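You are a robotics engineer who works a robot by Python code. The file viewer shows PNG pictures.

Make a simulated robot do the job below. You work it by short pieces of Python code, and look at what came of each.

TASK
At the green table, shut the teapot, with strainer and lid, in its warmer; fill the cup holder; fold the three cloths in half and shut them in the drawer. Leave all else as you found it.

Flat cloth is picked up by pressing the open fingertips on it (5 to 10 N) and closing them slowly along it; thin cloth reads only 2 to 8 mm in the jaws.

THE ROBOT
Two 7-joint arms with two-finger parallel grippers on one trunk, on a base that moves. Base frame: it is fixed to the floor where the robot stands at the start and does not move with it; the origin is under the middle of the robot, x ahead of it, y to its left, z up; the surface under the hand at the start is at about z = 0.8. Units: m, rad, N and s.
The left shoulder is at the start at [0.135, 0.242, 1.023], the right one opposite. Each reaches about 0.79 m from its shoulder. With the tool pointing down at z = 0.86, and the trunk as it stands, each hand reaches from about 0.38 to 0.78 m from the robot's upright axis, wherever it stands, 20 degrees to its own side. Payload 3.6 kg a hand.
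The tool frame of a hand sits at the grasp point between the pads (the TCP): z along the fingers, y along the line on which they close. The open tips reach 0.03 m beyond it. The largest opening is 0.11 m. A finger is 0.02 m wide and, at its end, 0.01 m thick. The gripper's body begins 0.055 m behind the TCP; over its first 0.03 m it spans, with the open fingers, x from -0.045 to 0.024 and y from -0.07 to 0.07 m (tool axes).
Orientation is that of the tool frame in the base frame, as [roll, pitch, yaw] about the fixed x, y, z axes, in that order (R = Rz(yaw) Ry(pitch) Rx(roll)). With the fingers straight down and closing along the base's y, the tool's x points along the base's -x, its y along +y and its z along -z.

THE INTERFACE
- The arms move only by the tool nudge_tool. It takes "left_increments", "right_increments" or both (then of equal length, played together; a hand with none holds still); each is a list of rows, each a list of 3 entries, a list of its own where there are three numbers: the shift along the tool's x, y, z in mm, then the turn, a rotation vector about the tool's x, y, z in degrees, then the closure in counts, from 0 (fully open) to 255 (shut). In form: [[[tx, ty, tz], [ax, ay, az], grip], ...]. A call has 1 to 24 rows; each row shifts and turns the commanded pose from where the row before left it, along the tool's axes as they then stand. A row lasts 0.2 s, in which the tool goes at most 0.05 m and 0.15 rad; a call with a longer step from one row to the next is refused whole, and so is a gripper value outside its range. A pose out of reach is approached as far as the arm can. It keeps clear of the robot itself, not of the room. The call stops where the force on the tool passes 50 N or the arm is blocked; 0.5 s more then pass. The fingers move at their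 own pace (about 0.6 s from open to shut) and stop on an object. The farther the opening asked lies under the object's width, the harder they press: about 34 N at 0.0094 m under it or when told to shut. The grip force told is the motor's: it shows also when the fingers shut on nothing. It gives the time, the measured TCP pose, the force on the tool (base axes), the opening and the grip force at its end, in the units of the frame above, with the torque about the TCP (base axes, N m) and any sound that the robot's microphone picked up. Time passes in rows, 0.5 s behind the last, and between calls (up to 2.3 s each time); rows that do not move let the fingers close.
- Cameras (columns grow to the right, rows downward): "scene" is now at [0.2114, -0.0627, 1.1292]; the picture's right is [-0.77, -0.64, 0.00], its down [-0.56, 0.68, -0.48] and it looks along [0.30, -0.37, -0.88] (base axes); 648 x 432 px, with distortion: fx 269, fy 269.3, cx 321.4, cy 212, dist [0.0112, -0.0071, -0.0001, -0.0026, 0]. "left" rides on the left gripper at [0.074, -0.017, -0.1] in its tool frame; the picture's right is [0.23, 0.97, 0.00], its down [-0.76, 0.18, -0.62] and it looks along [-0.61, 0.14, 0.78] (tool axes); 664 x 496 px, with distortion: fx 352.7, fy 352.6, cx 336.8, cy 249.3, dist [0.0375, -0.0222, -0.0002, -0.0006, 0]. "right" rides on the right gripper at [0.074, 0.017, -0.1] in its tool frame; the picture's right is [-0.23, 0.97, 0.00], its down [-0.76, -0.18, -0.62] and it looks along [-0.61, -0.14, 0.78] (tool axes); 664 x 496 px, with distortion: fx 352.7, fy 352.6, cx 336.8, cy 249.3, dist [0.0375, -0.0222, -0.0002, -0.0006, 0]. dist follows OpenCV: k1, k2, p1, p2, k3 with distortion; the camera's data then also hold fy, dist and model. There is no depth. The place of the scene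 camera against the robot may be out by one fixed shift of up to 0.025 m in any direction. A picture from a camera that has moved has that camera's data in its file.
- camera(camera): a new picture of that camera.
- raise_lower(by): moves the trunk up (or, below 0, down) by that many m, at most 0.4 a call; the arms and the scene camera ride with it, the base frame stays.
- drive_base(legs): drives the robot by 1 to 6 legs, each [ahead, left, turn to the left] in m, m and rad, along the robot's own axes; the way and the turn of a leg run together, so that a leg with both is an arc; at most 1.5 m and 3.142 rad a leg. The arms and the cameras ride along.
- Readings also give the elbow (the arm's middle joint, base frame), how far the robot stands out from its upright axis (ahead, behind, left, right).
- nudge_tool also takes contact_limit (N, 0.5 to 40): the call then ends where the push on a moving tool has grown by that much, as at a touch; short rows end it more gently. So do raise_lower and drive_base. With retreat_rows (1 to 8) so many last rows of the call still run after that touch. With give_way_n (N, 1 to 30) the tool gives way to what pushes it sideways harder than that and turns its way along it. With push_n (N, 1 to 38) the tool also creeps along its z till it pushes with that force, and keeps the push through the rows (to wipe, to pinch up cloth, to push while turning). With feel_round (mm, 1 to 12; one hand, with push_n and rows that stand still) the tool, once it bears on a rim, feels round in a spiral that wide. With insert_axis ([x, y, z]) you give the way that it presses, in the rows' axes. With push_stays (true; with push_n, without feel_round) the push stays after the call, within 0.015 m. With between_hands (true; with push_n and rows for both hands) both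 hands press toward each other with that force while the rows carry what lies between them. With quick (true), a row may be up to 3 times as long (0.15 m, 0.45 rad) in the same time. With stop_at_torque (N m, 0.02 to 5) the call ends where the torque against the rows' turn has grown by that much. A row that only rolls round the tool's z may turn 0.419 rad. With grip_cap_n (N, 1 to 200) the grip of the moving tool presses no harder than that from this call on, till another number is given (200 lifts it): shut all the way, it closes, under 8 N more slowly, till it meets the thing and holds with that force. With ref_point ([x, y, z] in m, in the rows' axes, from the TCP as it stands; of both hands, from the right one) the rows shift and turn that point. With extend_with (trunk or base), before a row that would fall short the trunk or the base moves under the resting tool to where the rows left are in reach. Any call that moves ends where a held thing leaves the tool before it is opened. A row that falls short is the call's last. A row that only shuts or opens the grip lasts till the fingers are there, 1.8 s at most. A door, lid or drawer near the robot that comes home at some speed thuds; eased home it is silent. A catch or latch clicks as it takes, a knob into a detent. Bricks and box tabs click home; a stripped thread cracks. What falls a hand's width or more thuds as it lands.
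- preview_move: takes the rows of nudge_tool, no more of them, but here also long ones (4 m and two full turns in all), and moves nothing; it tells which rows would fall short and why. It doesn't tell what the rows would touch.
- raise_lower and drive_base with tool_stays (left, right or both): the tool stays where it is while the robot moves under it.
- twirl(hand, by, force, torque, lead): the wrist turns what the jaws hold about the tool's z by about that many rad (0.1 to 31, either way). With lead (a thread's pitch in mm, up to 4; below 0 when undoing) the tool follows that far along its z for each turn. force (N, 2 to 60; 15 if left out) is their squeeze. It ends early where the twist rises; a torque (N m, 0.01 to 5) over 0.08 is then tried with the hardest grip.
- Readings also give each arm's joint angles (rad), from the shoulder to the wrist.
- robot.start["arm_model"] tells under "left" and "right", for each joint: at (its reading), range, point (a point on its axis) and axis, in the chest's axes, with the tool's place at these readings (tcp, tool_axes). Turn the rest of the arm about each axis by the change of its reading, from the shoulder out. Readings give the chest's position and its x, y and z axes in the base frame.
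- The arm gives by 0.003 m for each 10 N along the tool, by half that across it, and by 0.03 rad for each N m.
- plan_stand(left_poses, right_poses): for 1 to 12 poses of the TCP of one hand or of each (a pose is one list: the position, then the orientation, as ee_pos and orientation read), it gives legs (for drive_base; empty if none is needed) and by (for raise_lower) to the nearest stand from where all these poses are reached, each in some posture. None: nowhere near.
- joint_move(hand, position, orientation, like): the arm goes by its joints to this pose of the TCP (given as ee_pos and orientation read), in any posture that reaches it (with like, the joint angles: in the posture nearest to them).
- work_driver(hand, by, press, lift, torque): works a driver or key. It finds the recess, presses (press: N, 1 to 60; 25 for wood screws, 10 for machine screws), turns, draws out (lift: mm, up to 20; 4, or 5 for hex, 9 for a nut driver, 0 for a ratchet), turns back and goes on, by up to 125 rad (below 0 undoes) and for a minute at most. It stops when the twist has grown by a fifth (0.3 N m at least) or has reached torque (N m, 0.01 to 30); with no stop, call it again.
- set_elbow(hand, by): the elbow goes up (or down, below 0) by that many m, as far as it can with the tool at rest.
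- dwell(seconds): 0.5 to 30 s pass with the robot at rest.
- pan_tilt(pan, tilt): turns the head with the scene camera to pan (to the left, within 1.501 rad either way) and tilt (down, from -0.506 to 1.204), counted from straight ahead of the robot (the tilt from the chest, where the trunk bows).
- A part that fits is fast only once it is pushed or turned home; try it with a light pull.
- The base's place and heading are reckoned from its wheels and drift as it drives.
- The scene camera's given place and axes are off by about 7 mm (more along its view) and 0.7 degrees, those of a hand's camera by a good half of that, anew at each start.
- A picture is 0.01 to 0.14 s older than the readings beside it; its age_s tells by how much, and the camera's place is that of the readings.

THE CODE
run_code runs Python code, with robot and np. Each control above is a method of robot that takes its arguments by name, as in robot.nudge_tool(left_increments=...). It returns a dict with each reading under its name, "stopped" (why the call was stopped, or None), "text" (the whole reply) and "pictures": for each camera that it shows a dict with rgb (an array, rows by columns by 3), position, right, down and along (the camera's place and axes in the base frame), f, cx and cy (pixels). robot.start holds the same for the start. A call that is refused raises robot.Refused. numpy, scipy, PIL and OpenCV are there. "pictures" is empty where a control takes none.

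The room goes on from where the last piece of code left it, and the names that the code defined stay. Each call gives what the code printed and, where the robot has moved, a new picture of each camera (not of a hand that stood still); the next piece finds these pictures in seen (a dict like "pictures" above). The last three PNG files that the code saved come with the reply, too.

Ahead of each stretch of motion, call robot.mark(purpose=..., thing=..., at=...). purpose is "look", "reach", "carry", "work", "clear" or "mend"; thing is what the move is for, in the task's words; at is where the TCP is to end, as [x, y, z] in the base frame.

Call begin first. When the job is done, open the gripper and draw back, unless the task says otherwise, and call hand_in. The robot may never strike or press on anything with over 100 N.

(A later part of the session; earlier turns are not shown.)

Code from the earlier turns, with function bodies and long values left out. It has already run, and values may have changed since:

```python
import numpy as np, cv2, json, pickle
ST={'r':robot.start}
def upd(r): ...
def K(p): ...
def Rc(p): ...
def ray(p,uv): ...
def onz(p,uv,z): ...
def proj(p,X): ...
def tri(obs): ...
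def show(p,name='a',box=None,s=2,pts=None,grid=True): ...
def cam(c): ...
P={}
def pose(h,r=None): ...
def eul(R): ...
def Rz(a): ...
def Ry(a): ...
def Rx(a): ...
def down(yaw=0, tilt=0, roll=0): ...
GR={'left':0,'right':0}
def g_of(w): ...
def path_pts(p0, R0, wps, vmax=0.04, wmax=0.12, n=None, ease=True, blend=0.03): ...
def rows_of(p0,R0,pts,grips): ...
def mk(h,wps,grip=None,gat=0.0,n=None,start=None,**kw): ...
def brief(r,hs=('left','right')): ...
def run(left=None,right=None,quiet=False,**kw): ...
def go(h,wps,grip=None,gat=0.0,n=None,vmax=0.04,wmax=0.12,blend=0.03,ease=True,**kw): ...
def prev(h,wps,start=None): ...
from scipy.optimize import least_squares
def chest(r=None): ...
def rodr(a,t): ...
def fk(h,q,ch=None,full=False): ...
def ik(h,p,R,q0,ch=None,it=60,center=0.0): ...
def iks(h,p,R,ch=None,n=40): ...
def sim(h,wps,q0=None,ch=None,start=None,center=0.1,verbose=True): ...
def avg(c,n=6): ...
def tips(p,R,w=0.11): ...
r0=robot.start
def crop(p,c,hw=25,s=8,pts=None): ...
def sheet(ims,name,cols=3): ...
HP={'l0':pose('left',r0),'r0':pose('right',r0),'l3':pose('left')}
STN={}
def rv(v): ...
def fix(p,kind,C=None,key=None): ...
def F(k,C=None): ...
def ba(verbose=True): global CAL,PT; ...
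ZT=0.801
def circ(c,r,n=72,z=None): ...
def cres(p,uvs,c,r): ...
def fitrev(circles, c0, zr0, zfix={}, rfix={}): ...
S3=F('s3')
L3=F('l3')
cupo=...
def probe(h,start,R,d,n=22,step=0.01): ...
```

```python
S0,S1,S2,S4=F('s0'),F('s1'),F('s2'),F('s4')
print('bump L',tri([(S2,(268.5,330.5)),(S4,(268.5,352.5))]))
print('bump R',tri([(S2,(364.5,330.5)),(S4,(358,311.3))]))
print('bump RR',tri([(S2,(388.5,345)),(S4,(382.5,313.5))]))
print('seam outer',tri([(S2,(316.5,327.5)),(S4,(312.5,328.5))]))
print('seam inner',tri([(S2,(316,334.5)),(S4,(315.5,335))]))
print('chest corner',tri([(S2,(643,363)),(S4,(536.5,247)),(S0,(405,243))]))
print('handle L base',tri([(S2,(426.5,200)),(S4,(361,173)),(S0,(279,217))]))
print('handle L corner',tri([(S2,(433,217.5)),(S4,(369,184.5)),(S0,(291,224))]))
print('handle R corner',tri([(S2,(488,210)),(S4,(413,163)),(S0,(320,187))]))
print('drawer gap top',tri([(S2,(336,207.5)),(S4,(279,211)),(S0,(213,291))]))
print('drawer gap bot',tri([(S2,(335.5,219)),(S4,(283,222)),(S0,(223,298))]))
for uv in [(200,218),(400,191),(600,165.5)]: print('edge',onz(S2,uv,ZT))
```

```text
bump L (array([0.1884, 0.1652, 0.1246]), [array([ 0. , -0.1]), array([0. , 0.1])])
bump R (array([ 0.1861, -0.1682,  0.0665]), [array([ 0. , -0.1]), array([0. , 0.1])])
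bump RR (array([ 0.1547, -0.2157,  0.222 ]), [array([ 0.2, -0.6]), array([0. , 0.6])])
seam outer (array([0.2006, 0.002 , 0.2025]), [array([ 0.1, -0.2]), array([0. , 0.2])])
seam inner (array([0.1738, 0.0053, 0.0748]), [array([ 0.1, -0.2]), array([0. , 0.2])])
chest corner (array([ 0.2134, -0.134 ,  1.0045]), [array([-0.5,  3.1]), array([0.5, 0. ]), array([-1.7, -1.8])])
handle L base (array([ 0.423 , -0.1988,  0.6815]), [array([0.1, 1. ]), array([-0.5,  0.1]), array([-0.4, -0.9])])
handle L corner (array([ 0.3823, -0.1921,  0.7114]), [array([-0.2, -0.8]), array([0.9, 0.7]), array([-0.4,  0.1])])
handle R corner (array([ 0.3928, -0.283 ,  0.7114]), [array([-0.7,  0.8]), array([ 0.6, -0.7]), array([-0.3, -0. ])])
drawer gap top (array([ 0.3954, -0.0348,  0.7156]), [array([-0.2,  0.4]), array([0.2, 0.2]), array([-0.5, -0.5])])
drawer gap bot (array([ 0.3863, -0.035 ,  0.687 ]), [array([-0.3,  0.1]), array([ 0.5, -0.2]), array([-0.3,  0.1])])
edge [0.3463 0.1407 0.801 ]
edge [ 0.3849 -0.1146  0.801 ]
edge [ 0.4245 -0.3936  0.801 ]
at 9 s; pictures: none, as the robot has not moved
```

```python
TA=8.43
def T2W(u,v,z=0): return Rz(TA)@np.array([u,v,z])
def W2T(p): return Rz(-TA)@np.array(p)
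c0,C0=chest(r0); c0=c0-np.array([0.0031,0.0007,0])
def ch_at(u,v,hd,dz=0):
    L=0.351; th=np.arccos(np.clip(0.9465+dz/L,-1,1)); 
    c=np.array([L*np.sin(th),0,1.0292+dz]); 
    Q=Rz(TA+hd); return T2W(u,v)+Q@c, Q@Ry(np.degrees(th))
print(ch_at(0,0,-TA),c0,C0)
items=dict(pot=(0.93,0.05,0.925),potup=(0.92,0.05,1.08),warm=(0.766,0.078,1.08),warmin=(0.766,0.078,0.94),strainer=(0.844,0.406,0.87),tlid=(0.977,-0.349,0.845),wlid=(0.83,-0.225,0.87),A=(0.704,-0.106,0.845),B=(0.81,-0.084,0.845),C=(0.945,-0.09,0.845),D=(0.945,-0.176,0.845),F=(0.856,0.312,0.845),a=(0.668,0.382,0.86),c=(0.688,0.2435,0.86),d=(0.74,0.392,0.86))
qR=np.array(ST['r']['right_joint angles'])
for (u,v,hd) in[(0.13,-0.02,45),(0.13,-0.05,55),(0.14,0.02,35)]:
    ch=ch_at(u,v,hd);sh=fk('right',qR,ch,True)[2][1];print('station',u,v,hd,'shoulder',W2T(sh))
    for n,p in items.items():
        az=np.degrees(np.arctan2(p[1]-sh[1],p[0]-sh[0]));out=[]
        for t in(0,15,30):
            st=fk('right',qR,ch);q,e,m=sim('right',[(st[0]+[0,0,.1],),(p,down(az,t))],qR,ch,verbose=False);out.append('%d: e%.3f m%.2f q4 %.2f'%(t,e,m,q[3]))
        print('  ',n,'az %.0f'%az,out,q.round(2))
```

```text
(array([0.1133, 0.    , 1.0292]), array([[ 0.9465,  0.    ,  0.3227],
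       [ 0.    ,  1.    ,  0.    ],
       [-0.3227,  0.    ,  0.9465]])) [ 0.1134 -0.001   1.0292] [[ 0.9465  0.      0.3226]
 [ 0.      1.     -0.0001]
 [-0.3226  0.0002  0.9465]]
station 0.13 -0.02 45 shoulder [ 0.3938 -0.0979  1.0231]
   pot az 10 ['0: e0.000 m0.04 q4 1.11', '15: e0.000 m0.06 q4 1.43', '30: e0.000 m0.06 q4 1.68'] [ 0.36  1.77 -0.02  1.68  1.78 -1.47  1.37]
   potup az 10 ['0: e0.009 m0.03 q4 0.76', '15: e0.001 m0.03 q4 1.17', '30: e0.000 m0.03 q4 1.48'] [ 0.27  1.99  0.32  1.48  2.16 -1.78  1.33]
   warm az 18 ['0: e0.046 m0.03 q4 1.65', '15: e0.002 m0.03 q4 1.84', '30: e0.000 m0.03 q4 2.05'] [ 0.7   2.12  0.06  2.05  2.33 -1.75  1.59]
   warmin az 18 ['0: e0.000 m0.04 q4 1.91', '15: e0.000 m0.05 q4 2.11', '30: e0.000 m0.06 q4 2.31'] [ 0.78  1.99 -0.36  2.31  1.84 -1.45  1.71]
   strainer az 45 ['0: e0.055 m0.03 q4 0.90', '15: e0.016 m0.03 q4 0.95', '30: e0.000 m0.06 q4 1.18'] [-0.92  2.51  0.99  1.18  1.91 -1.06  1.  ]
   tlid az -28 ['0: e0.041 m0.03 q4 0.20', '15: e0.000 m0.04 q4 0.29', '30: e0.000 m0.04 q4 0.98'] [ 1.67  1.9  -1.55  0.98  1.77 -1.17  0.93]
   wlid az -24 ['0: e0.000 m0.03 q4 1.57', '15: e0.000 m0.04 q4 1.81', '30: e0.000 m0.05 q4 2.02'] [ 1.59  2.31 -1.45  2.02  1.6  -1.36  1.58]
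   A az -13 ['0: e0.000 m0.04 q4 2.27', '15: e0.000 m0.04 q4 2.45', '30: e0.033 m0.03 q4 2.48'] [ 1.59  2.31 -1.48  2.48  1.53 -1.48  1.9 ]
   B az -6 ['0: e0.000 m0.04 q4 1.85', '15: e0.000 m0.05 q4 2.06', '30: e0.000 m0.06 q4 2.24'] [ 1.27  2.14 -1.27  2.24  1.46 -1.23  1.77]
   C az -5 ['0: e0.000 m0.04 q4 1.09', '15: e0.000 m0.05 q4 1.41', '30: e0.000 m0.06 q4 1.66'] [ 1.06  1.88 -1.03  1.66  1.62 -1.14  1.36]
   D az -14 ['0: e0.000 m0.04 q4 0.97', '15: e0.000 m0.05 q4 1.33', '30: e0.000 m0.06 q4 1.58'] [ 1.28  1.96 -1.28  1.58  1.65 -1.12  1.31]
   F az 38 ['0: e0.000 m0.05 q4 0.83', '15: e0.000 m0.07 q4 1.23', '30: e0.000 m0.08 q4 1.51'] [-0.74  2.3   0.73  1.51  1.74 -0.95  1.23]
   a az 58 ['0: e0.005 m0.03 q4 1.42', '15: e0.000 m0.06 q4 1.66', '30: e0.000 m0.07 q4 1.88'] [-0.76  2.45  0.94  1.88  1.61 -1.08  1.49]
   c az 45 ['0: e0.000 m0.07 q4 1.88', '15: e0.000 m0.08 q4 2.09', '30: e0.000 m0.08 q4 2.27'] [-0.41  2.13  0.59  2.27  1.49 -1.17  1.77]
   d az 52 ['0: e0.017 m0.03 q4 1.19', '15: e0.000 m0.05 q4 1.39', '30: e0.000 m0.08 q4 1.64'] [-0.8   2.45  0.92  1.64  1.7  -1.04  1.32]
station 0.13 -0.05 55 shoulder [ 0.4033 -0.0809  1.0231]
   pot az 8 ['0: e0.000 m0.04 q4 1.17', '15: e0.000 m0.05 q4 1.48', '30: e0.000 m0.06 q4 1.73'] [ 1.05  1.92 -0.78  1.73  1.79 -1.4   1.38]
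   potup az 8 ['0: e0.013 m0.03 q4 0.86', '15: e0.002 m0.03 q4 1.23', '30: e0.000 m0.03 q4 1.53'] [ 0.78  2.01 -0.19  1.53  2.15 -1.82  1.37]
   warm az 16 ['0: e0.040 m0.03 q4 1.70', '15: e0.003 m0.03 q4 1.89', '30: e0.000 m0.03 q4 2.09'] [ 1.03  2.2  -0.27  2.09  2.35 -1.81  1.65]
   warmin az 16 ['0: e0.000 m0.03 q4 1.96', '15: e0.000 m0.05 q4 2.16', '30: e0.000 m0.06 q4 2.35'] [ 1.16  2.13 -0.76  2.35  1.85 -1.48  1.74]
   strainer az 45 ['0: e0.015 m0.03 q4 0.58', '15: e0.000 m0.07 q4 0.96', '30: e0.000 m0.08 q4 1.30'] [-0.77  2.31  0.79  1.3   1.89 -1.02  1.07]
   tlid az -30 ['0: e0.056 m0.03 q4 0.15', '15: e0.002 m0.03 q4 0.21', '30: e0.000 m0.04 q4 0.96'] [ 1.94  2.09 -1.62  0.96  1.65 -1.29  0.93]
   wlid az -26 ['0: e0.001 m0.03 q4 1.56', '15: e0.000 m0.03 q4 1.80', '30: e0.000 m0.04 q4 2.01'] [ 1.78  2.51 -1.53  2.01  1.61 -1.49  1.58]
   A az -16 ['0: e0.000 m0.03 q4 2.27', '15: e0.001 m0.03 q4 2.46', '30: e0.037 m0.03 q4 2.48'] [ 1.62  2.54 -1.56  2.48  1.53 -1.45  1.9 ]
   B az -9 ['0: e0.000 m0.04 q4 1.87', '15: e0.000 m0.04 q4 2.08', '30: e0.000 m0.06 q4 2.26'] [ 1.5   2.33 -1.48  2.26  1.47 -1.3   1.77]
   C az -7 ['0: e0.000 m0.04 q4 1.12', '15: e0.000 m0.05 q4 1.44', '30: e0.000 m0.06 q4 1.68'] [ 1.37  2.05 -1.38  1.68  1.62 -1.13  1.38]
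   D az -16 ['0: e0.000 m0.03 q4 0.98', '15: e0.000 m0.04 q4 1.34', '30: e0.000 m0.05 q4 1.59'] [ 1.56  2.15 -1.52  1.59  1.63 -1.17  1.32]
   F az 37 ['0: e0.000 m0.05 q4 0.99', '15: e0.000 m0.06 q4 1.34', '30: e0.000 m0.07 q4 1.60'] [-0.55  2.1   0.53  1.6   1.69 -0.98  1.3 ]
   a az 57 ['0: e0.000 m0.05 q4 1.50', '15: e0.000 m0.06 q4 1.75', '30: e0.000 m0.07 q4 1.96'] [-0.61  2.27  0.75  1.96  1.59 -1.07  1.55]
   c az 44 ['0: e0.000 m0.06 q4 1.96', '15: e0.000 m0.07 q4 2.16', '30: e0.000 m0.08 q4 2.34'] [-0.1   1.94  0.28  2.34  1.5  -1.29  1.81]
   d az 51 ['0: e0.000 m0.06 q4 1.20', '15: e0.000 m0.07 q4 1.50', '30: e0.000 m0.08 q4 1.73'] [-0.64  2.27  0.73  1.73  1.67 -1.03  1.38]
station 0.14 0.02 35 shoulder [ 0.3863 -0.1025  1.0231]
   pot az 10 ['0: e0.000 m0.05 q4 1.05', '15: e0.000 m0.07 q4 1.38', '30: e0.000 m0.08 q4 1.65'] [-0.21  1.95  0.46  1.65  1.83 -1.3   1.31]
   potup az 10 ['0: e0.006 m0.03 q4 0.67', '15: e0.000 m0.03 q4 1.12', '30: e0.000 m0.05 q4 1.44'] [-0.1   2.07  0.68  1.44  2.17 -1.72  1.28]
   warm az 18 ['0: e0.041 m0.03 q4 1.63', '15: e0.001 m0.03 q4 1.81', '30: e0.000 m0.03 q4 2.03'] [ 0.38  2.1   0.4   2.03  2.32 -1.71  1.56]
   warmin az 18 ['0: e0.000 m0.05 q4 1.87', '15: e0.000 m0.07 q4 2.08', '30: e0.000 m0.06 q4 2.28'] [ 0.31  1.95  0.13  2.28  1.84 -1.44  1.69]
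   strainer az 45 ['0: e0.096 m0.03 q4 1.16', '15: e0.059 m0.03 q4 1.21', '30: e0.025 m0.03 q4 1.28'] [-1.12  2.54  1.39  1.28  1.69 -1.23  1.07]
   tlid az -28 ['0: e0.052 m0.03 q4 0.06', '15: e0.002 m0.05 q4 0.21', '30: e0.000 m0.06 q4 0.95'] [ 1.34  1.71 -1.22  0.95  1.79 -1.17  0.91]
   wlid az -23 ['0: e0.000 m0.04 q4 1.55', '15: e0.000 m0.05 q4 1.79', '30: e0.000 m0.06 q4 2.00'] [ 1.37  2.14 -1.28  2.    1.61 -1.27  1.57]
   A az -11 ['0: e0.000 m0.04 q4 2.25', '15: e0.000 m0.06 q4 2.43', '30: e0.028 m0.03 q4 2.48'] [ 1.46  2.13 -1.34  2.48  1.51 -1.45  1.91]
   B az -5 ['0: e0.000 m0.05 q4 1.82', '15: e0.000 m0.07 q4 2.03', '30: e0.000 m0.08 q4 2.22'] [ 1.01  1.99 -0.98  2.22  1.46 -1.21  1.75]
   C az -5 ['0: e0.000 m0.05 q4 1.04', '15: e0.000 m0.06 q4 1.38', '30: e0.000 m0.07 q4 1.63'] [ 0.65  1.68 -0.47  1.63  1.59 -1.29  1.35]
   D az -13 ['0: e0.000 m0.04 q4 0.92', '15: e0.000 m0.05 q4 1.29', '30: e0.000 m0.06 q4 1.56'] [ 0.97  1.8  -0.9   1.56  1.64 -1.17  1.29]
   F az 38 ['0: e0.028 m0.03 q4 1.03', '15: e0.000 m0.03 q4 1.17', '30: e0.000 m0.07 q4 1.46'] [-0.86  2.46  0.9   1.46  1.75 -0.98  1.2 ]
   a az 58 ['0: e0.054 m0.03 q4 1.61', '15: e0.023 m0.03 q4 1.71', '30: e0.000 m0.03 q4 1.84'] [-1.04  2.54  1.32  1.84  1.6  -1.32  1.47]
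   c az 45 ['0: e0.000 m0.06 q4 1.84', '15: e0.000 m0.07 q4 2.05', '30: e0.000 m0.08 q4 2.24'] [-0.57  2.28  0.78  2.24  1.5  -1.15  1.75]
   d az 52 ['0: e0.063 m0.03 q4 1.42', '15: e0.029 m0.03 q4 1.50', '30: e0.000 m0.03 q4 1.60'] [-1.11  2.54  1.38  1.6   1.63 -1.32  1.32]
at 9 s; pictures: none, as the robot has not moved
```

```python
tg=(0.69,-0.13,1.05)
for t in (15,20,25):
    sim('right',[(tg,down(25,t))]);prev('right',[(tg,down(25,t))])
```

```text
right err 0.1222 margin 0.03 [-0.9419  2.5356  1.737   1.2428  2.2032 -1.9374  1.0627] elb [ 0.3938 -0.3957  1.1086]
right hand would fall short: row 1 (row 1: joint 2 at its end (1 is at the shoulder); short by 0.086 m and 0.122 rad; another posture of the arm reaches the last pose; with extend_with the robot looks for a place from which the rows are in reach)
right err 0.0976 margin 0.03 [-0.8042  2.5356  1.4957  1.296   2.2226 -1.6843  0.9477] elb [ 0.3828 -0.3954  1.137 ]
right hand would fall short: row 1 (row 1: joint 2 at its end (1 is at the shoulder); short by 0.072 m and 0.105 rad; another posture of the arm reaches the last pose; with extend_with the robot looks for a place from which the rows are in reach)
right err 0.0738 margin 0.03 [-0.891   2.5356  1.6309  1.3467  2.1256 -1.6954  0.9757] elb [ 0.3904 -0.3954  1.1188]
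right hand would fall short: row 1 (row 1: joint 2 at its end (1 is at the shoulder); short by 0.055 m and 0.087 rad; another posture of the arm reaches the last pose; with extend_with the robot looks for a place from which the rows are in reach)
at 9 s; pictures: scene
```

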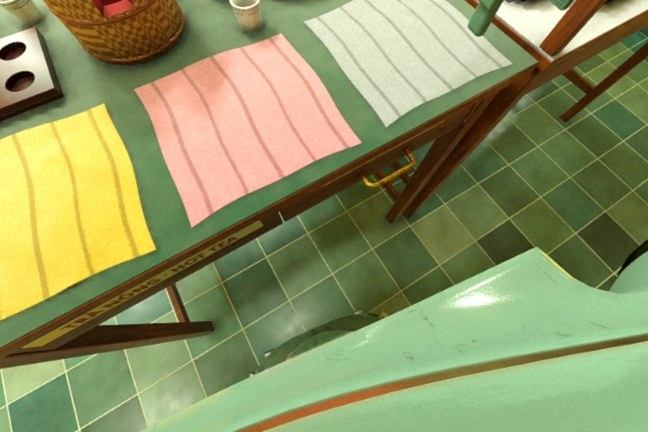

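```python
def evalst(u,v,hd,dz,tilts=(0,15,30),names=None):
    ch=ch_at(u,v,hd,dz);sh=fk('right',qR,ch,True)[2][1];print('station',u,v,hd,dz,'shoulder',W2T(sh))
    Q=Rz(TA+hd);stp=T2W(u,v)+Q@np.array([0.43,-0.373,0.94+dz]);stR=down(TA+hd)
    ch0=ch_at(0,0,-TA,dz);q0,e=ik('right',np.array([0.43,-0.373,0.94+dz]),down(0),qR,ch0,center=.1);print(' start',stp,q0.round(2),e)
    for n,p in items.items():
        if names and n not in names: continue
        az=np.degrees(np.arctan2(p[1]-sh[1],p[0]-sh[0]));out=[]
        for t in tilts:
            q,e,m=sim('right',[(p,down(az,t))],q0,ch,verbose=False);out.append('%d: e%.3f m%.2f q4 %.2f'%(t,e,m,q[3]))
            if t==tilts[0]: qq=q
        print('  ',n,'az %.0f'%az,out,qq.round(2))
evalst(0.16,-0.0,70,0.10);evalst(0.16,0.0,70,0.16);evalst(0.16,0.03,60,0.12)
```

```text
station 0.16 -0.0 70 0.1 shoulder [ 0.3936 -0.0646  1.1293]
 start [0.6099 0.3699 1.04  ] [-0.65  2.24  0.58  1.69  2.56 -1.61  0.94] 4.795010005112589e-05
   pot az 6 ['0: e0.000 m0.36 q4 1.16', '15: e0.000 m0.39 q4 1.46', '30: e0.000 m0.42 q4 1.70'] [ 1.01  1.83 -1.31  1.16  2.31 -1.65  1.08]
   potup az 6 ['0: e0.000 m0.29 q4 1.10', '15: e0.000 m0.36 q4 1.42', '30: e0.000 m0.39 q4 1.68'] [ 0.67  1.94 -0.67  1.1   2.56 -2.14  1.31]
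   warm az 13 ['0: e0.000 m0.24 q4 1.88', '15: e0.000 m0.27 q4 2.08', '30: e0.000 m0.23 q4 2.28'] [ 0.84  2.25 -0.84  1.88  2.62 -1.88  1.54]
   warmin az 13 ['0: e0.000 m0.37 q4 1.99', '15: e0.000 m0.31 q4 2.19', '30: e0.000 m0.15 q4 2.36'] [ 0.87  2.15 -1.23  1.99  2.21 -1.4   1.4 ]
   strainer az 43 ['0: e0.046 m0.03 q4 0.96', '15: e0.009 m0.03 q4 1.02', '30: e0.000 m0.08 q4 1.25'] [-1.12  2.33  0.2   0.96  2.83 -1.14  0.59]
   tlid az -31 ['0: e0.078 m0.09 q4 0.12', '15: e0.027 m0.18 q4 0.41', '30: e0.000 m0.14 q4 0.62'] [ 2.22  1.97 -0.91  0.12  0.73 -1.67  0.59]
   wlid az -27 ['0: e0.000 m0.09 q4 1.45', '15: e0.000 m0.06 q4 1.70', '30: e0.000 m0.04 q4 1.89'] [ 1.33  2.46 -1.89  1.45  2.21 -1.34  1.11]
   A az -18 ['0: e0.000 m0.15 q4 2.16', '15: e0.002 m0.03 q4 2.33', '30: e0.030 m0.03 q4 2.46'] [ 0.6   2.39 -1.87  2.16  1.97 -0.46  1.26]
   B az -11 ['0: e0.000 m0.30 q4 1.75', '15: e0.000 m0.27 q4 1.96', '30: e0.000 m0.17 q4 2.12'] [ 1.03  2.26 -1.82  1.75  2.13 -1.02  1.17]
   C az -9 ['0: e0.000 m0.37 q4 0.95', '15: e0.000 m0.39 q4 1.30', '30: e0.000 m0.39 q4 1.53'] [ 1.63  1.95 -1.97  0.95  2.2  -1.52  0.94]
   D az -17 ['0: e0.000 m0.37 q4 0.75', '15: e0.000 m0.33 q4 1.17', '30: e0.000 m0.29 q4 1.43'] [ 1.96  2.07 -1.9   0.75  1.97 -1.75  0.93]
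   F az 35 ['0: e0.009 m0.03 q4 1.00', '15: e0.000 m0.16 q4 1.27', '30: e0.000 m0.32 q4 1.51'] [-1.12  2.2   0.13  1.    2.83 -1.11  0.59]
   a az 55 ['0: e0.000 m0.08 q4 1.50', '15: e0.000 m0.21 q4 1.74', '30: e0.000 m0.25 q4 1.92'] [-1.07  2.26  0.49  1.5   2.31 -1.12  1.01]
   c az 41 ['0: e0.000 m0.41 q4 1.93', '15: e0.000 m0.39 q4 2.12', '30: e0.000 m0.24 q4 2.28'] [-0.41  1.76  0.02  1.93  1.97 -1.34  1.43]
   d az 49 ['0: e0.000 m0.03 q4 1.19', '15: e0.000 m0.14 q4 1.48', '30: e0.000 m0.22 q4 1.69'] [-1.12  2.35  0.33  1.19  2.64 -1.11  0.73]
station 0.16 0.0 70 0.16 shoulder [ 0.3936 -0.0646  1.1893]
 start [0.6099 0.3699 1.1   ] [-0.65  2.24  0.58  1.69  2.56 -1.61  0.94] 4.795010005252483e-05
   pot az 6 ['0: e0.000 m0.37 q4 1.12', '15: e0.000 m0.40 q4 1.43', '30: e0.000 m0.43 q4 1.65'] [ 0.95  1.77 -1.45  1.12  2.31 -1.41  0.96]
   potup az 6 ['0: e0.000 m0.34 q4 1.19', '15: e0.000 m0.37 q4 1.49', '30: e0.000 m0.40 q4 1.74'] [ 0.89  1.91 -0.96  1.19  2.42 -1.97  1.25]
   warm az 13 ['0: e0.000 m0.35 q4 1.95', '15: e0.000 m0.29 q4 2.16', '30: e0.000 m0.17 q4 2.35'] [ 0.91  2.21 -1.02  1.95  2.44 -1.71  1.49]
   warmin az 13 ['0: e0.000 m0.38 q4 1.97', '15: e0.000 m0.32 q4 2.16', '30: e0.000 m0.18 q4 2.32'] [ 0.72  2.08 -1.31  1.97  2.07 -1.13  1.33]
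   strainer az 43 ['0: e0.072 m0.03 q4 1.10', '15: e0.042 m0.03 q4 1.17', '30: e0.061 m0.03 q4 1.22'] [-1.12  2.35  0.08  1.1   2.83 -0.9   0.52]
   tlid az -31 ['0: e0.082 m0.03 q4 0.06', '15: e0.042 m0.09 q4 0.13', '30: e0.002 m0.18 q4 0.21'] [ 2.17  2.   -1.56  0.06  1.37 -1.53  0.49]
   wlid az -27 ['0: e0.000 m0.17 q4 1.38', '15: e0.000 m0.19 q4 1.63', '30: e0.000 m0.14 q4 1.80'] [ 1.42  2.39 -2.07  1.38  2.15 -1.19  1.05]
   A az -18 ['0: e0.000 m0.17 q4 2.07', '15: e0.000 m0.05 q4 2.23', '30: e0.019 m0.03 q4 2.34'] [ 0.39  2.14 -1.89  2.07  1.81 -0.14  1.34]
   B az -11 ['0: e0.000 m0.39 q4 1.67', '15: e0.000 m0.29 q4 1.87', '30: e0.000 m0.19 q4 2.02'] [ 0.92  2.1  -1.95  1.67  2.15 -0.73  1.05]
   C az -9 ['0: e0.000 m0.20 q4 0.82', '15: e0.000 m0.40 q4 1.20', '30: e0.000 m0.42 q4 1.43'] [ 1.82  1.87 -2.36  0.82  2.29 -1.32  0.79]
   D az -17 ['0: e0.000 m0.38 q4 0.57', '15: e0.000 m0.35 q4 1.06', '30: e0.000 m0.36 q4 1.32'] [ 2.32  2.07 -2.05  0.57  1.73 -1.68  0.79]
   F az 35 ['0: e0.040 m0.03 q4 1.14', '15: e0.020 m0.03 q4 1.23', '30: e0.000 m0.03 q4 1.41'] [-1.12  2.22  0.01  1.14  2.83 -0.84  0.5 ]
   a az 55 ['0: e0.005 m0.03 q4 1.45', '15: e0.000 m0.04 q4 1.66', '30: e0.000 m0.03 q4 1.83'] [-1.12  2.54  0.11  1.45  2.68 -0.71  0.62]
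   c az 41 ['0: e0.000 m0.36 q4 1.86', '15: e0.000 m0.42 q4 2.04', '30: e0.000 m0.32 q4 2.18'] [-0.79  1.91  0.1   1.86  1.89 -0.96  1.33]
   d az 49 ['0: e0.028 m0.03 q4 1.30', '15: e0.003 m0.03 q4 1.41', '30: e0.000 m0.03 q4 1.60'] [-1.12  2.48  0.05  1.3   2.83 -0.78  0.52]
station 0.16 0.03 60 0.12 shoulder [ 0.3788 -0.0742  1.1493]
 start [0.6588 0.3159 1.06  ] [-0.65  2.24  0.58  1.69  2.56 -1.61  0.94] 4.795010005112589e-05
   pot az 7 ['0: e0.000 m0.36 q4 1.04', '15: e0.000 m0.40 q4 1.37', '30: e0.000 m0.43 q4 1.61'] [ 0.27  1.56 -0.38  1.04  2.16 -1.78  1.09]
   potup az 7 ['0: e0.000 m0.33 q4 1.02', '15: e0.000 m0.36 q4 1.36', '30: e0.000 m0.40 q4 1.63'] [-0.    1.81  0.03  1.02  2.49 -2.12  1.27]
   warm az 14 ['0: e0.000 m0.30 q4 1.84', '15: e0.000 m0.37 q4 2.05', '30: e0.000 m0.26 q4 2.25'] [ 0.59  2.08 -0.61  1.84  2.56 -1.82  1.48]
   warmin az 14 ['0: e0.000 m0.38 q4 1.92', '15: e0.000 m0.39 q4 2.12', '30: e0.000 m0.22 q4 2.29'] [ 0.55  1.97 -0.93  1.92  2.17 -1.35  1.36]
   strainer az 43 ['0: e0.077 m0.03 q4 1.07', '15: e0.043 m0.03 q4 1.13', '30: e0.021 m0.03 q4 1.24'] [-1.12  2.51  0.18  1.07  2.83 -0.99  0.55]
   tlid az -29 ['0: e0.082 m0.03 q4 0.06', '15: e0.037 m0.03 q4 0.06', '30: e0.000 m0.37 q4 0.41'] [ 2.4   1.78 -2.54  0.06  2.26 -1.56  0.47]
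   wlid az -25 ['0: e0.000 m0.33 q4 1.39', '15: e0.000 m0.27 q4 1.64', '30: e0.000 m0.25 q4 1.83'] [ 1.39  2.24 -1.88  1.39  2.16 -1.36  1.1 ]
   A az -15 ['0: e0.000 m0.26 q4 2.10', '15: e0.000 m0.13 q4 2.27', '30: e0.004 m0.03 q4 2.40'] [ 0.6   2.22 -1.69  2.1   1.86 -0.59  1.37]
   B az -9 ['0: e0.000 m0.39 q4 1.68', '15: e0.000 m0.40 q4 1.89', '30: e0.000 m0.28 q4 2.05'] [ 0.86  2.03 -1.65  1.68  2.13 -0.98  1.12]
   C az -7 ['0: e0.000 m0.37 q4 0.80', '15: e0.000 m0.40 q4 1.20', '30: e0.000 m0.43 q4 1.44'] [ 0.89  1.64 -1.58  0.8   2.49 -1.33  0.73]
   D az -16 ['0: e0.000 m0.11 q4 0.57', '15: e0.000 m0.40 q4 1.07', '30: e0.000 m0.42 q4 1.34'] [ 1.35  1.65 -2.23  0.57  2.75 -1.36  0.6 ]
   F az 35 ['0: e0.043 m0.03 q4 1.12', '15: e0.019 m0.03 q4 1.19', '30: e0.000 m0.03 q4 1.38'] [-1.12  2.38  0.11  1.12  2.83 -0.94  0.54]
   a az 55 ['0: e0.010 m0.03 q4 1.44', '15: e0.000 m0.03 q4 1.64', '30: e0.000 m0.06 q4 1.82'] [-1.12  2.54  0.39  1.44  2.48 -0.94  0.82]
   c az 41 ['0: e0.000 m0.28 q4 1.83', '15: e0.000 m0.37 q4 2.03', '30: e0.000 m0.33 q4 2.18'] [-0.88  2.1   0.27  1.83  2.05 -1.    1.24]
   d az 49 ['0: e0.031 m0.03 q4 1.26', '15: e0.002 m0.03 q4 1.37', '30: e0.000 m0.03 q4 1.58'] [-1.12  2.54  0.27  1.26  2.7  -0.95  0.64]
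at 9 s; pictures: none, as the robot has not moved
```

```python
robot.mark(purpose='look',thing='room for the turn',at=ST['r']['right_ee_pos'])
r=upd(robot.pan_tilt(pan=1.45,tilt=0.55))
P['s5']=cam('scene')
```

```text
at 11 s; pictures: scene
```

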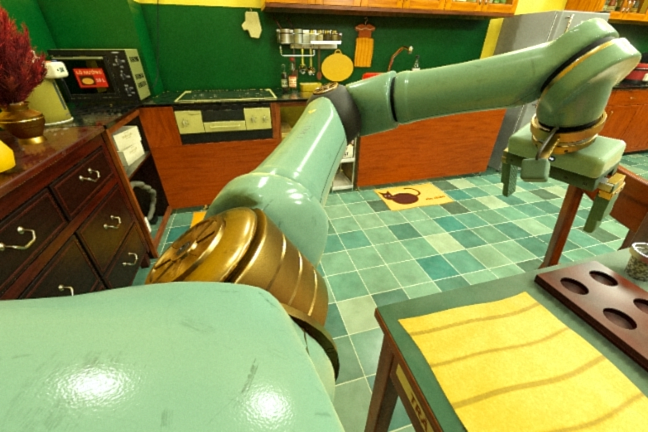

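```python
S5=F('s5')
for uv in [(155,258),(140,268),(125,285)]: print('floor',W2T(onz(S5,uv,0)))
for z in (0.85,0.95,1.05): print(z,W2T(onz(S5,(105,130),z)),W2T(onz(S5,(0,180),z)))
show(S5,'a',(0,80,250,330),4)
```

```text
floor [-0.4901  1.6534  0.    ]
floor [-0.5565  1.5753  0.    ]
floor [-0.5987  1.4418  0.    ]
0.85 [-0.42    1.5255  0.85  ] [-0.4978  0.9917  0.85  ]
0.95 [-0.2321  1.0819  0.95  ] [-0.2862  0.7109  0.95  ]
1.05 [-0.0443  0.6383  1.05  ] [-0.0747  0.4301  1.05  ]
at 11 s; pictures: a.png
```

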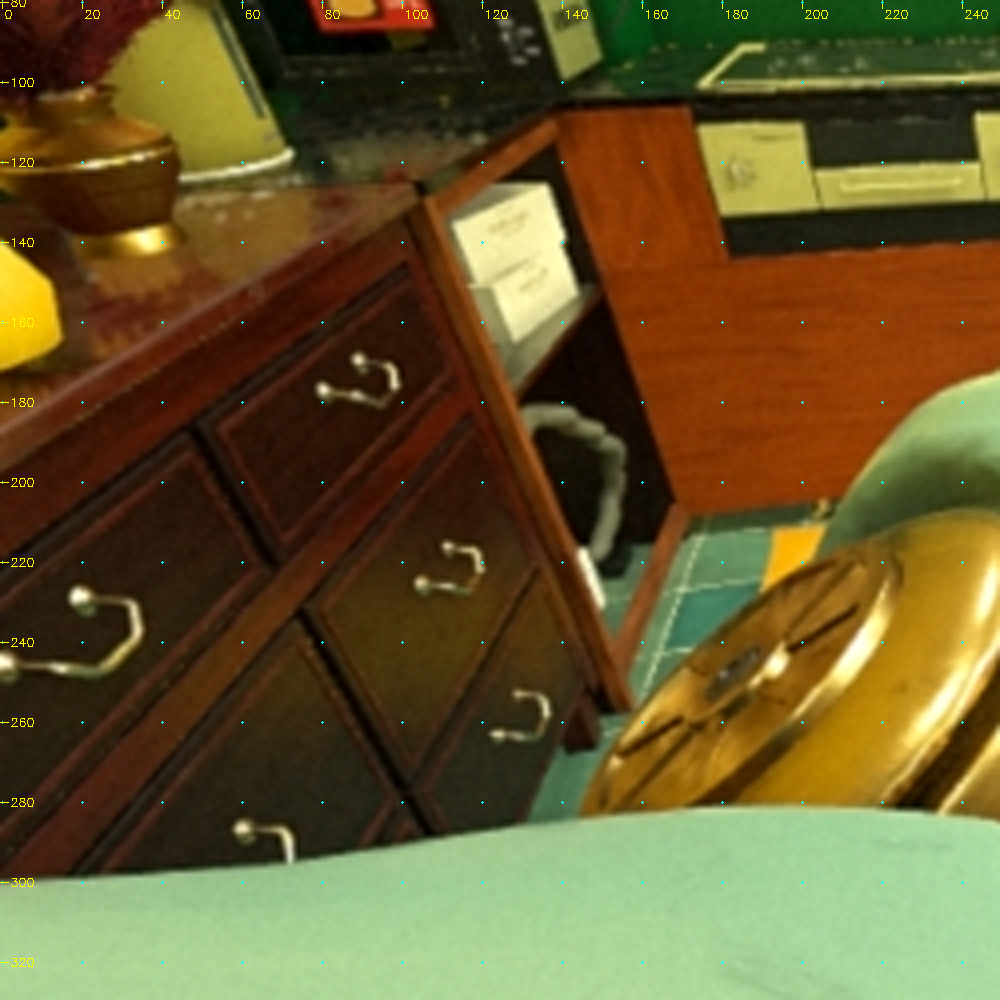

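```python
def base(r=None): return np.array((r or ST['r'])['robot x, y, heading'])
def leg_to(u,v,hd):
    b=base();t=T2W(u,v);th=np.radians(TA+hd)-b[2]
    d=Rz(-np.degrees(b[2]))@np.r_[t[:2]-b[:2],0]
    k=1 if abs(th)<1e-4 else (th/2)/np.sin(th/2)
    w=k*Rz(-np.degrees(th/2))@d;return [float(w[0]),float(w[1]),float(th)]
robot.mark(purpose='reach',thing='teapot',at=[0.61,0.37,1.04])
r=upd(robot.raise_lower(by=0.10));brief(r)
print(leg_to(0.16,0,70))
```

```text
left pos [0.571, 0.4205, 1.0883] rpy [-3.141, 0.436, -2.792] F [0.3, 0.2, -0.4] M [-0.02, 0.02, -0.02] w 0.11 gf 0.1 elb [0.2429, 0.5122, 1.18] q [2.135, 1.131, -1.609, 1.655, -2.334, 1.888, -2.896]
right pos [0.4339, -0.3719, 1.0386] rpy [3.138, 0.002, 3.136] F [0.1, 0.6, 0.1] M [-0.08, 0.03, -0.01] w 0.11 gf 0.0 elb [0.1761, -0.4559, 1.3379] q [-0.04, 2.374, 0.11, 1.984, 2.628, -1.318, 0.775]
robot x, y, heading: [0.0032, 0.0007, 0.002] | chest position: [0.0751, -0.0001, 1.1289] | t 12.9
[0.14551919117145462, -0.0871740119777026, 1.3668617323391528]
at 13 s; pictures: scene, right, left
```

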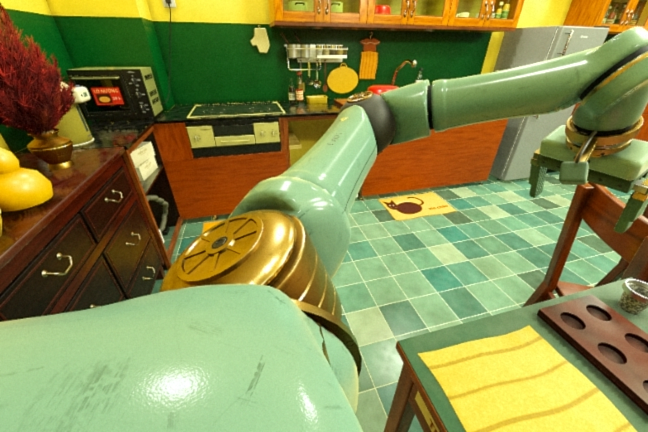

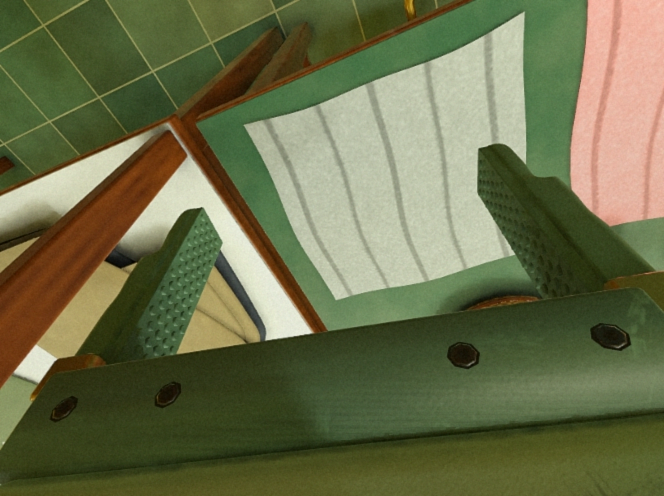

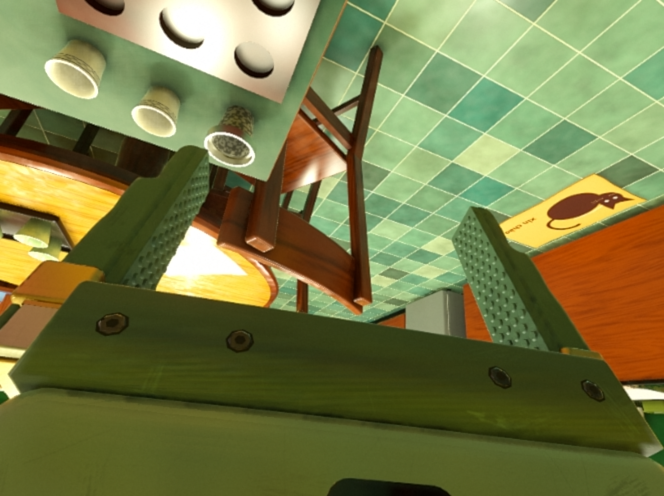

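```python
P['l4']=avg('left');P['r4']=avg('right');P['s6']=avg('scene');HP['l4']=pose('left');HP['r4']=pose('right')
print(ST['r']['chest axes'],ST['r']['trunk travel left (down, up)'],ST['r']['stands out'])
def ch_move(u,v,hd,r=None):
    c,C=chest(r);b=base(r);Q0=Rz(-np.degrees(b[2]));c=Q0@(c-np.r_[b[:2],0]);C=Q0@C;Q=Rz(TA+hd);return T2W(u,v)+Q@c,Q@C
def evalst(u,v,hd,tilts=(0,15,30),names=None):
    ch=ch_move(u,v,hd);q0=np.array(ST['r']['right_joint angles']);sh=fk('right',q0,ch,True)[2][1];print('station',u,v,hd,'shoulder',W2T(sh),'start',fk('right',q0,ch)[0])
    for n,p in items.items():
        if names and n not in names: continue
        az=np.degrees(np.arctan2(p[1]-sh[1],p[0]-sh[0]));out=[]
        for t in tilts:
            q,e,m=sim('right',[(p,down(az,t))],q0,ch,verbose=False);out.append('%d: e%.3f m%.2f q4 %.2f'%(t,e,m,q[3]))
            if t==tilts[0]: qq=q
        print('  ',n,'az %.0f'%az,out,qq.round(2))
evalst(0.15,-0.05,65);evalst(0.15,-0.07,70)
```

```text
[[0.9786, -0.0001, -0.2056], [0.0001, 1.0, -0.0001], [0.2056, 0.0001, 0.9786]] [-0.243, 0.52] [0.61, 0.27, 0.58, 0.53]
station 0.15 -0.05 65 shoulder [ 0.408  -0.0708  1.1251] start [0.6363 0.2771 1.0394]
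   pot az 7 ['0: e0.000 m0.37 q4 1.26', '15: e0.000 m0.41 q4 1.54', '30: e0.000 m0.43 q4 1.77'] [ 1.04  1.8  -1.11  1.26  2.3  -1.64  1.13]
   potup az 7 ['0: e0.000 m0.27 q4 1.19', '15: e0.000 m0.36 q4 1.49', '30: e0.000 m0.39 q4 1.74'] [ 0.71  1.94 -0.52  1.19  2.58 -2.1   1.34]
   warm az 14 ['0: e0.000 m0.22 q4 1.93', '15: e0.000 m0.32 q4 2.13', '30: e0.000 m0.19 q4 2.32'] [ 0.95  2.21 -0.71  1.93  2.64 -1.87  1.54]
   warmin az 14 ['0: e0.000 m0.37 q4 2.05', '15: e0.000 m0.26 q4 2.24', '30: e0.000 m0.10 q4 2.41'] [ 0.97  2.1  -1.09  2.05  2.21 -1.4   1.43]
   strainer az 44 ['0: e0.018 m0.03 q4 0.73', '15: e0.000 m0.06 q4 1.01', '30: e0.000 m0.24 q4 1.31'] [-1.12  2.44  0.46  0.73  2.83 -1.33  0.61]
   tlid az -31 ['0: e0.053 m0.27 q4 0.46', '15: e0.015 m0.06 q4 0.09', '30: e0.000 m0.14 q4 0.82'] [ 2.39  2.07 -1.47  0.46  1.39 -1.83  0.76]
   wlid az -27 ['0: e0.000 m0.12 q4 1.53', '15: e0.000 m0.07 q4 1.77', '30: e0.000 m0.05 q4 1.96'] [ 1.49  2.42 -1.85  1.53  2.2  -1.32  1.15]
   A az -18 ['0: e0.000 m0.10 q4 2.22', '15: e0.011 m0.03 q4 2.40', '30: e0.040 m0.03 q4 2.48'] [ 0.79  2.38 -1.78  2.22  1.86 -0.51  1.39]
   B az -11 ['0: e0.000 m0.32 q4 1.83', '15: e0.000 m0.22 q4 2.03', '30: e0.000 m0.12 q4 2.18'] [ 1.17  2.22 -1.73  1.83  2.09 -1.01  1.22]
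   C az -9 ['0: e0.000 m0.39 q4 1.08', '15: e0.000 m0.41 q4 1.40', '30: e0.000 m0.34 q4 1.62'] [ 1.55  1.9  -1.84  1.08  2.28 -1.41  0.94]
   D az -17 ['0: e0.000 m0.38 q4 0.92', '15: e0.000 m0.35 q4 1.28', '30: e0.000 m0.29 q4 1.52'] [ 1.94  2.02 -1.94  0.92  2.13 -1.61  0.96]
   F az 36 ['0: e0.000 m0.06 q4 1.00', '15: e0.000 m0.30 q4 1.34', '30: e0.000 m0.43 q4 1.57'] [-1.09  2.14  0.65  1.    2.48 -1.3   0.81]
   a az 57 ['0: e0.000 m0.20 q4 1.53', '15: e0.000 m0.30 q4 1.77', '30: e0.000 m0.35 q4 1.95'] [-0.95  2.31  0.66  1.53  2.25 -1.19  1.08]
   c az 43 ['0: e0.000 m0.44 q4 1.97', '15: e0.000 m0.35 q4 2.16', '30: e0.000 m0.20 q4 2.31'] [-0.47  1.92  0.22  1.97  1.99 -1.21  1.4 ]
   d az 51 ['0: e0.000 m0.11 q4 1.24', '15: e0.000 m0.27 q4 1.52', '30: e0.000 m0.34 q4 1.73'] [-1.05  2.3   0.71  1.24  2.38 -1.28  0.93]
station 0.15 -0.07 70 shoulder [ 0.4088 -0.0682  1.1251] start [0.6109 0.298  1.0394]
   pot az 6 ['0: e0.000 m0.37 q4 1.26', '15: e0.000 m0.40 q4 1.55', '30: e0.000 m0.40 q4 1.77'] [ 1.24  1.88 -1.32  1.26  2.3  -1.64  1.13]
   potup az 6 ['0: e0.000 m0.27 q4 1.19', '15: e0.000 m0.36 q4 1.49', '30: e0.000 m0.38 q4 1.74'] [ 0.9   1.99 -0.72  1.19  2.58 -2.1   1.34]
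   warm az 14 ['0: e0.000 m0.22 q4 1.93', '15: e0.000 m0.26 q4 2.13', '30: e0.000 m0.18 q4 2.33'] [ 1.05  2.27 -0.82  1.93  2.64 -1.89  1.56]
   warmin az 14 ['0: e0.000 m0.37 q4 2.05', '15: e0.000 m0.24 q4 2.25', '30: e0.000 m0.09 q4 2.42'] [ 1.09  2.17 -1.22  2.05  2.2  -1.41  1.44]
   strainer az 44 ['0: e0.014 m0.03 q4 0.71', '15: e0.000 m0.11 q4 1.02', '30: e0.000 m0.30 q4 1.32'] [-1.12  2.36  0.46  0.71  2.83 -1.36  0.62]
   tlid az -31 ['0: e0.058 m0.17 q4 0.43', '15: e0.015 m0.05 q4 0.08', '30: e0.000 m0.05 q4 0.81'] [ 2.45  2.12 -1.21  0.43  1.1  -1.86  0.73]
   wlid az -28 ['0: e0.000 m0.04 q4 1.53', '15: e0.003 m0.03 q4 1.77', '30: e0.008 m0.03 q4 1.95'] [ 1.45  2.49 -1.9   1.53  2.24 -1.25  1.1 ]
   A az -19 ['0: e0.000 m0.07 q4 2.22', '15: e0.019 m0.03 q4 2.39', '30: e0.047 m0.03 q4 2.48'] [ 0.73  2.4  -1.86  2.22  1.93 -0.39  1.29]
   B az -11 ['0: e0.000 m0.26 q4 1.83', '15: e0.000 m0.18 q4 2.03', '30: e0.000 m0.08 q4 2.18'] [ 1.2   2.29 -1.8   1.83  2.1  -0.98  1.2 ]
   C az -9 ['0: e0.000 m0.38 q4 1.08', '15: e0.000 m0.37 q4 1.40', '30: e0.000 m0.30 q4 1.62'] [ 1.73  2.01 -1.91  1.08  2.2  -1.48  0.99]
   D az -18 ['0: e0.000 m0.33 q4 0.92', '15: e0.000 m0.26 q4 1.28', '30: e0.000 m0.22 q4 1.52'] [ 2.01  2.13 -1.89  0.92  2.06 -1.68  0.99]
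   F az 36 ['0: e0.000 m0.12 q4 1.02', '15: e0.000 m0.39 q4 1.35', '30: e0.000 m0.46 q4 1.58'] [-1.03  2.05  0.58  1.02  2.47 -1.29  0.82]
   a az 57 ['0: e0.000 m0.26 q4 1.54', '15: e0.000 m0.38 q4 1.78', '30: e0.000 m0.42 q4 1.96'] [-0.89  2.23  0.59  1.54  2.25 -1.18  1.08]
   c az 43 ['0: e0.000 m0.43 q4 1.98', '15: e0.000 m0.34 q4 2.17', '30: e0.000 m0.19 q4 2.32'] [-0.23  1.77  0.05  1.98  1.97 -1.34  1.45]
   d az 51 ['0: e0.000 m0.16 q4 1.25', '15: e0.000 m0.33 q4 1.53', '30: e0.000 m0.42 q4 1.74'] [-1.    2.22  0.65  1.25  2.38 -1.27  0.94]
at 13 s; pictures: none, as the robot has not moved
```

```python
lg=leg_to(0.15,-0.04,60);print(lg)
robot.mark(purpose='reach',thing='teapot',at=[0.66,0.25,1.04])
r=upd(robot.drive_base(legs=[lg]));brief(r);print(W2T(np.r_[base()[:2],0]),np.degrees(base()[2])-TA)
r=upd(robot.pan_tilt(pan=-1.15,tilt=0.75))
P['s7']=avg('scene');P['r7']=avg('right');HP['r7']=pose('right');STN.update(s7=1,r7=1)
show(P['s7'],'a',None,2)
```

```text
[0.12160135855704567, -0.1063493149570561, 1.1923288071397198]
left pos [-0.0132, 0.6684, 1.0902] rpy [-3.14, 0.438, -1.623] F [0.0, 0.2, -0.2] M [-0.01, 0.0, -0.03] w 0.11 gf 0.1 elb [-0.2251, 0.403, 1.1798] q [2.136, 1.131, -1.609, 1.655, -2.332, 1.892, -2.897]
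right pos [0.6625, 0.2323, 1.0404] rpy [3.14, 0.005, -1.978] F [-0.2, 0.0, 0.4] M [0.01, -0.03, 0.0] w 0.11 gf 0.1 elb [0.6389, -0.0369, 1.338] q [-0.038, 2.374, 0.11, 1.983, 2.628, -1.318, 0.775]
robot x, y, heading: [0.1498, -0.0205, 1.167] | chest position: [0.1795, 0.0477, 1.129] | t 16.2
[ 0.1452 -0.0422  0.    ] 58.434174691767076
at 19 s; pictures: scene, right, left, a.png
```

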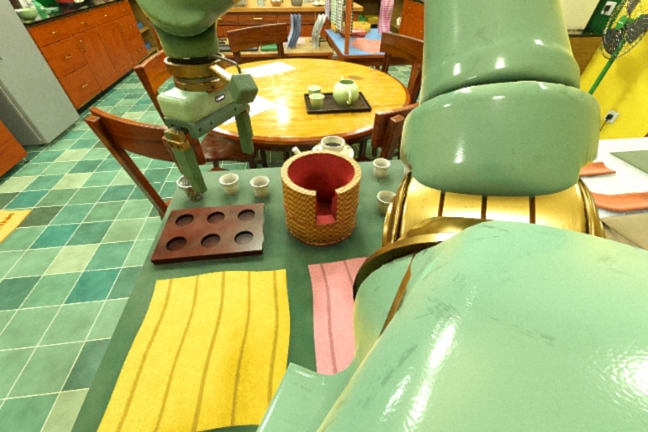

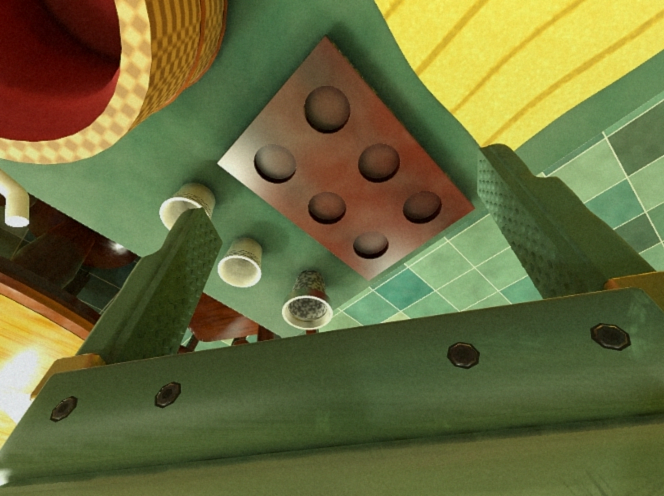

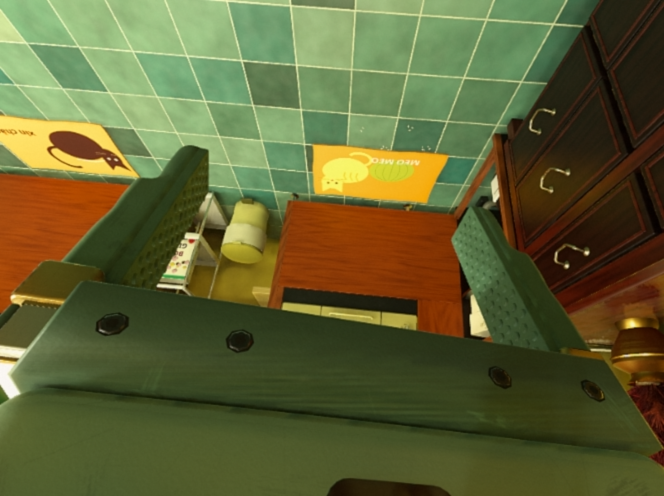

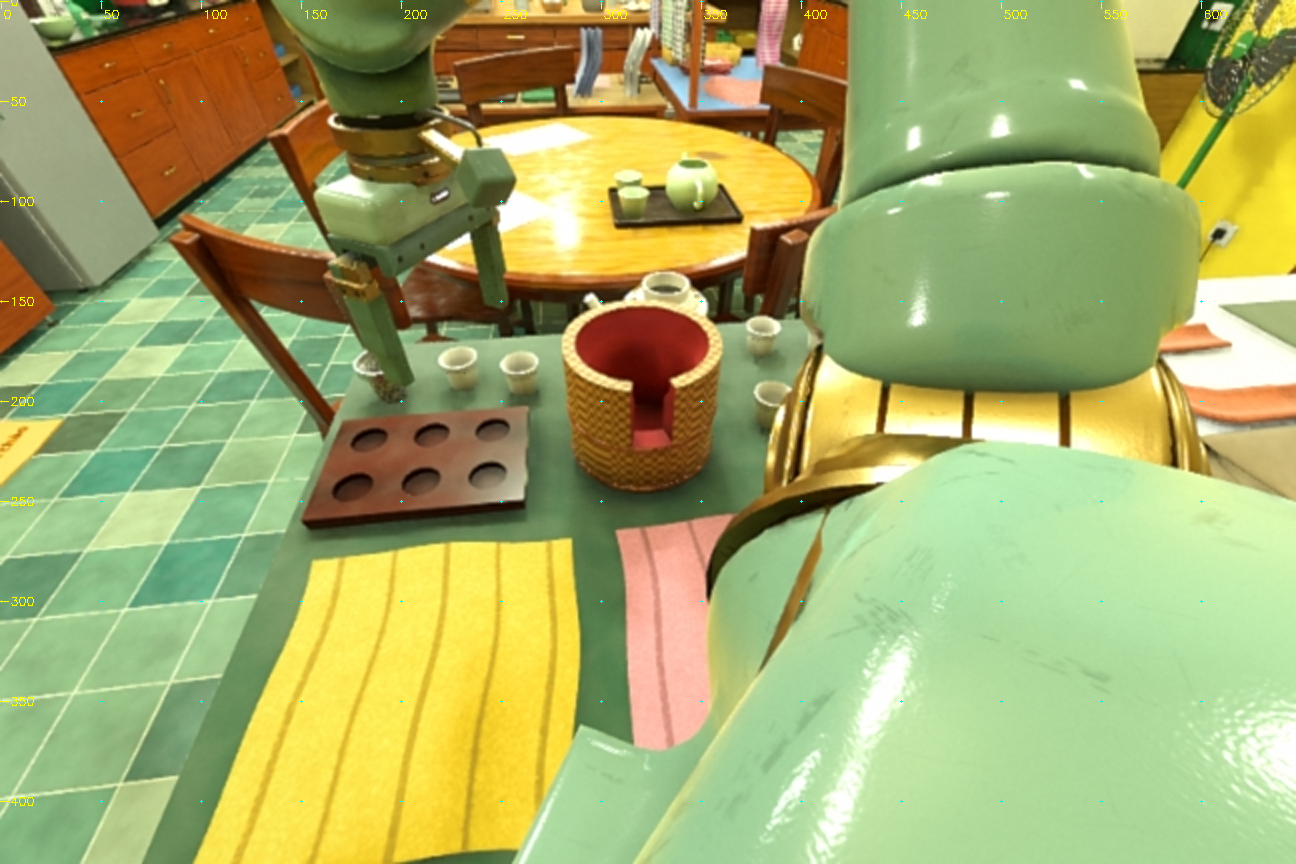

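```python
P['l7']=cam('left')
show(P['s7'],'a',(270,120,400,260),7)
def guess(n,k): return proj(F(k),PT[n])
cand={'hFL':[('r7',(475,208)),('s7',(151,260))],'hBL':[('r7',(367,279)),('s7',(170.5,210.5)),('l4',(281,103))],'hBR':[('r7',(218,161.5)),('s7',(263.5,203)),('l4',(57,21))],'hFR':[('r7',(327,35)),('s7',(262,249)),('s3',(211.5,244)),('s2',(192,33))],
'yFR':[('s7',(285.5,269))],'pFL':[('s7',(307.5,264))],'yFL':[('s7',(156,280)),('s3',(87,276.5)),('s2',(62.5,70.5)),('s6',(526,325))],'gNR':[('r4',(243,124))],'gNL':[('r4',(525,11))],'gFR':[('r4',(335,299))],'tNR':[('r4',(197,121))],'tBL':[('l4',(262,182)),('l3',(254,235.5))]}
def cands(cand):
    ims=[]
    for n,l in cand.items():
        for k,uv in l:
            im=crop(P[k],np.round(uv),10,8,[uv]);cv2.putText(im,n+' '+k,(40,150),0,0.5,(0,0,255),2);ims.append(im)
    sheet(ims,'b',8)
cands(cand)
```

```text
at 19 s; pictures: a.png, b.png
```

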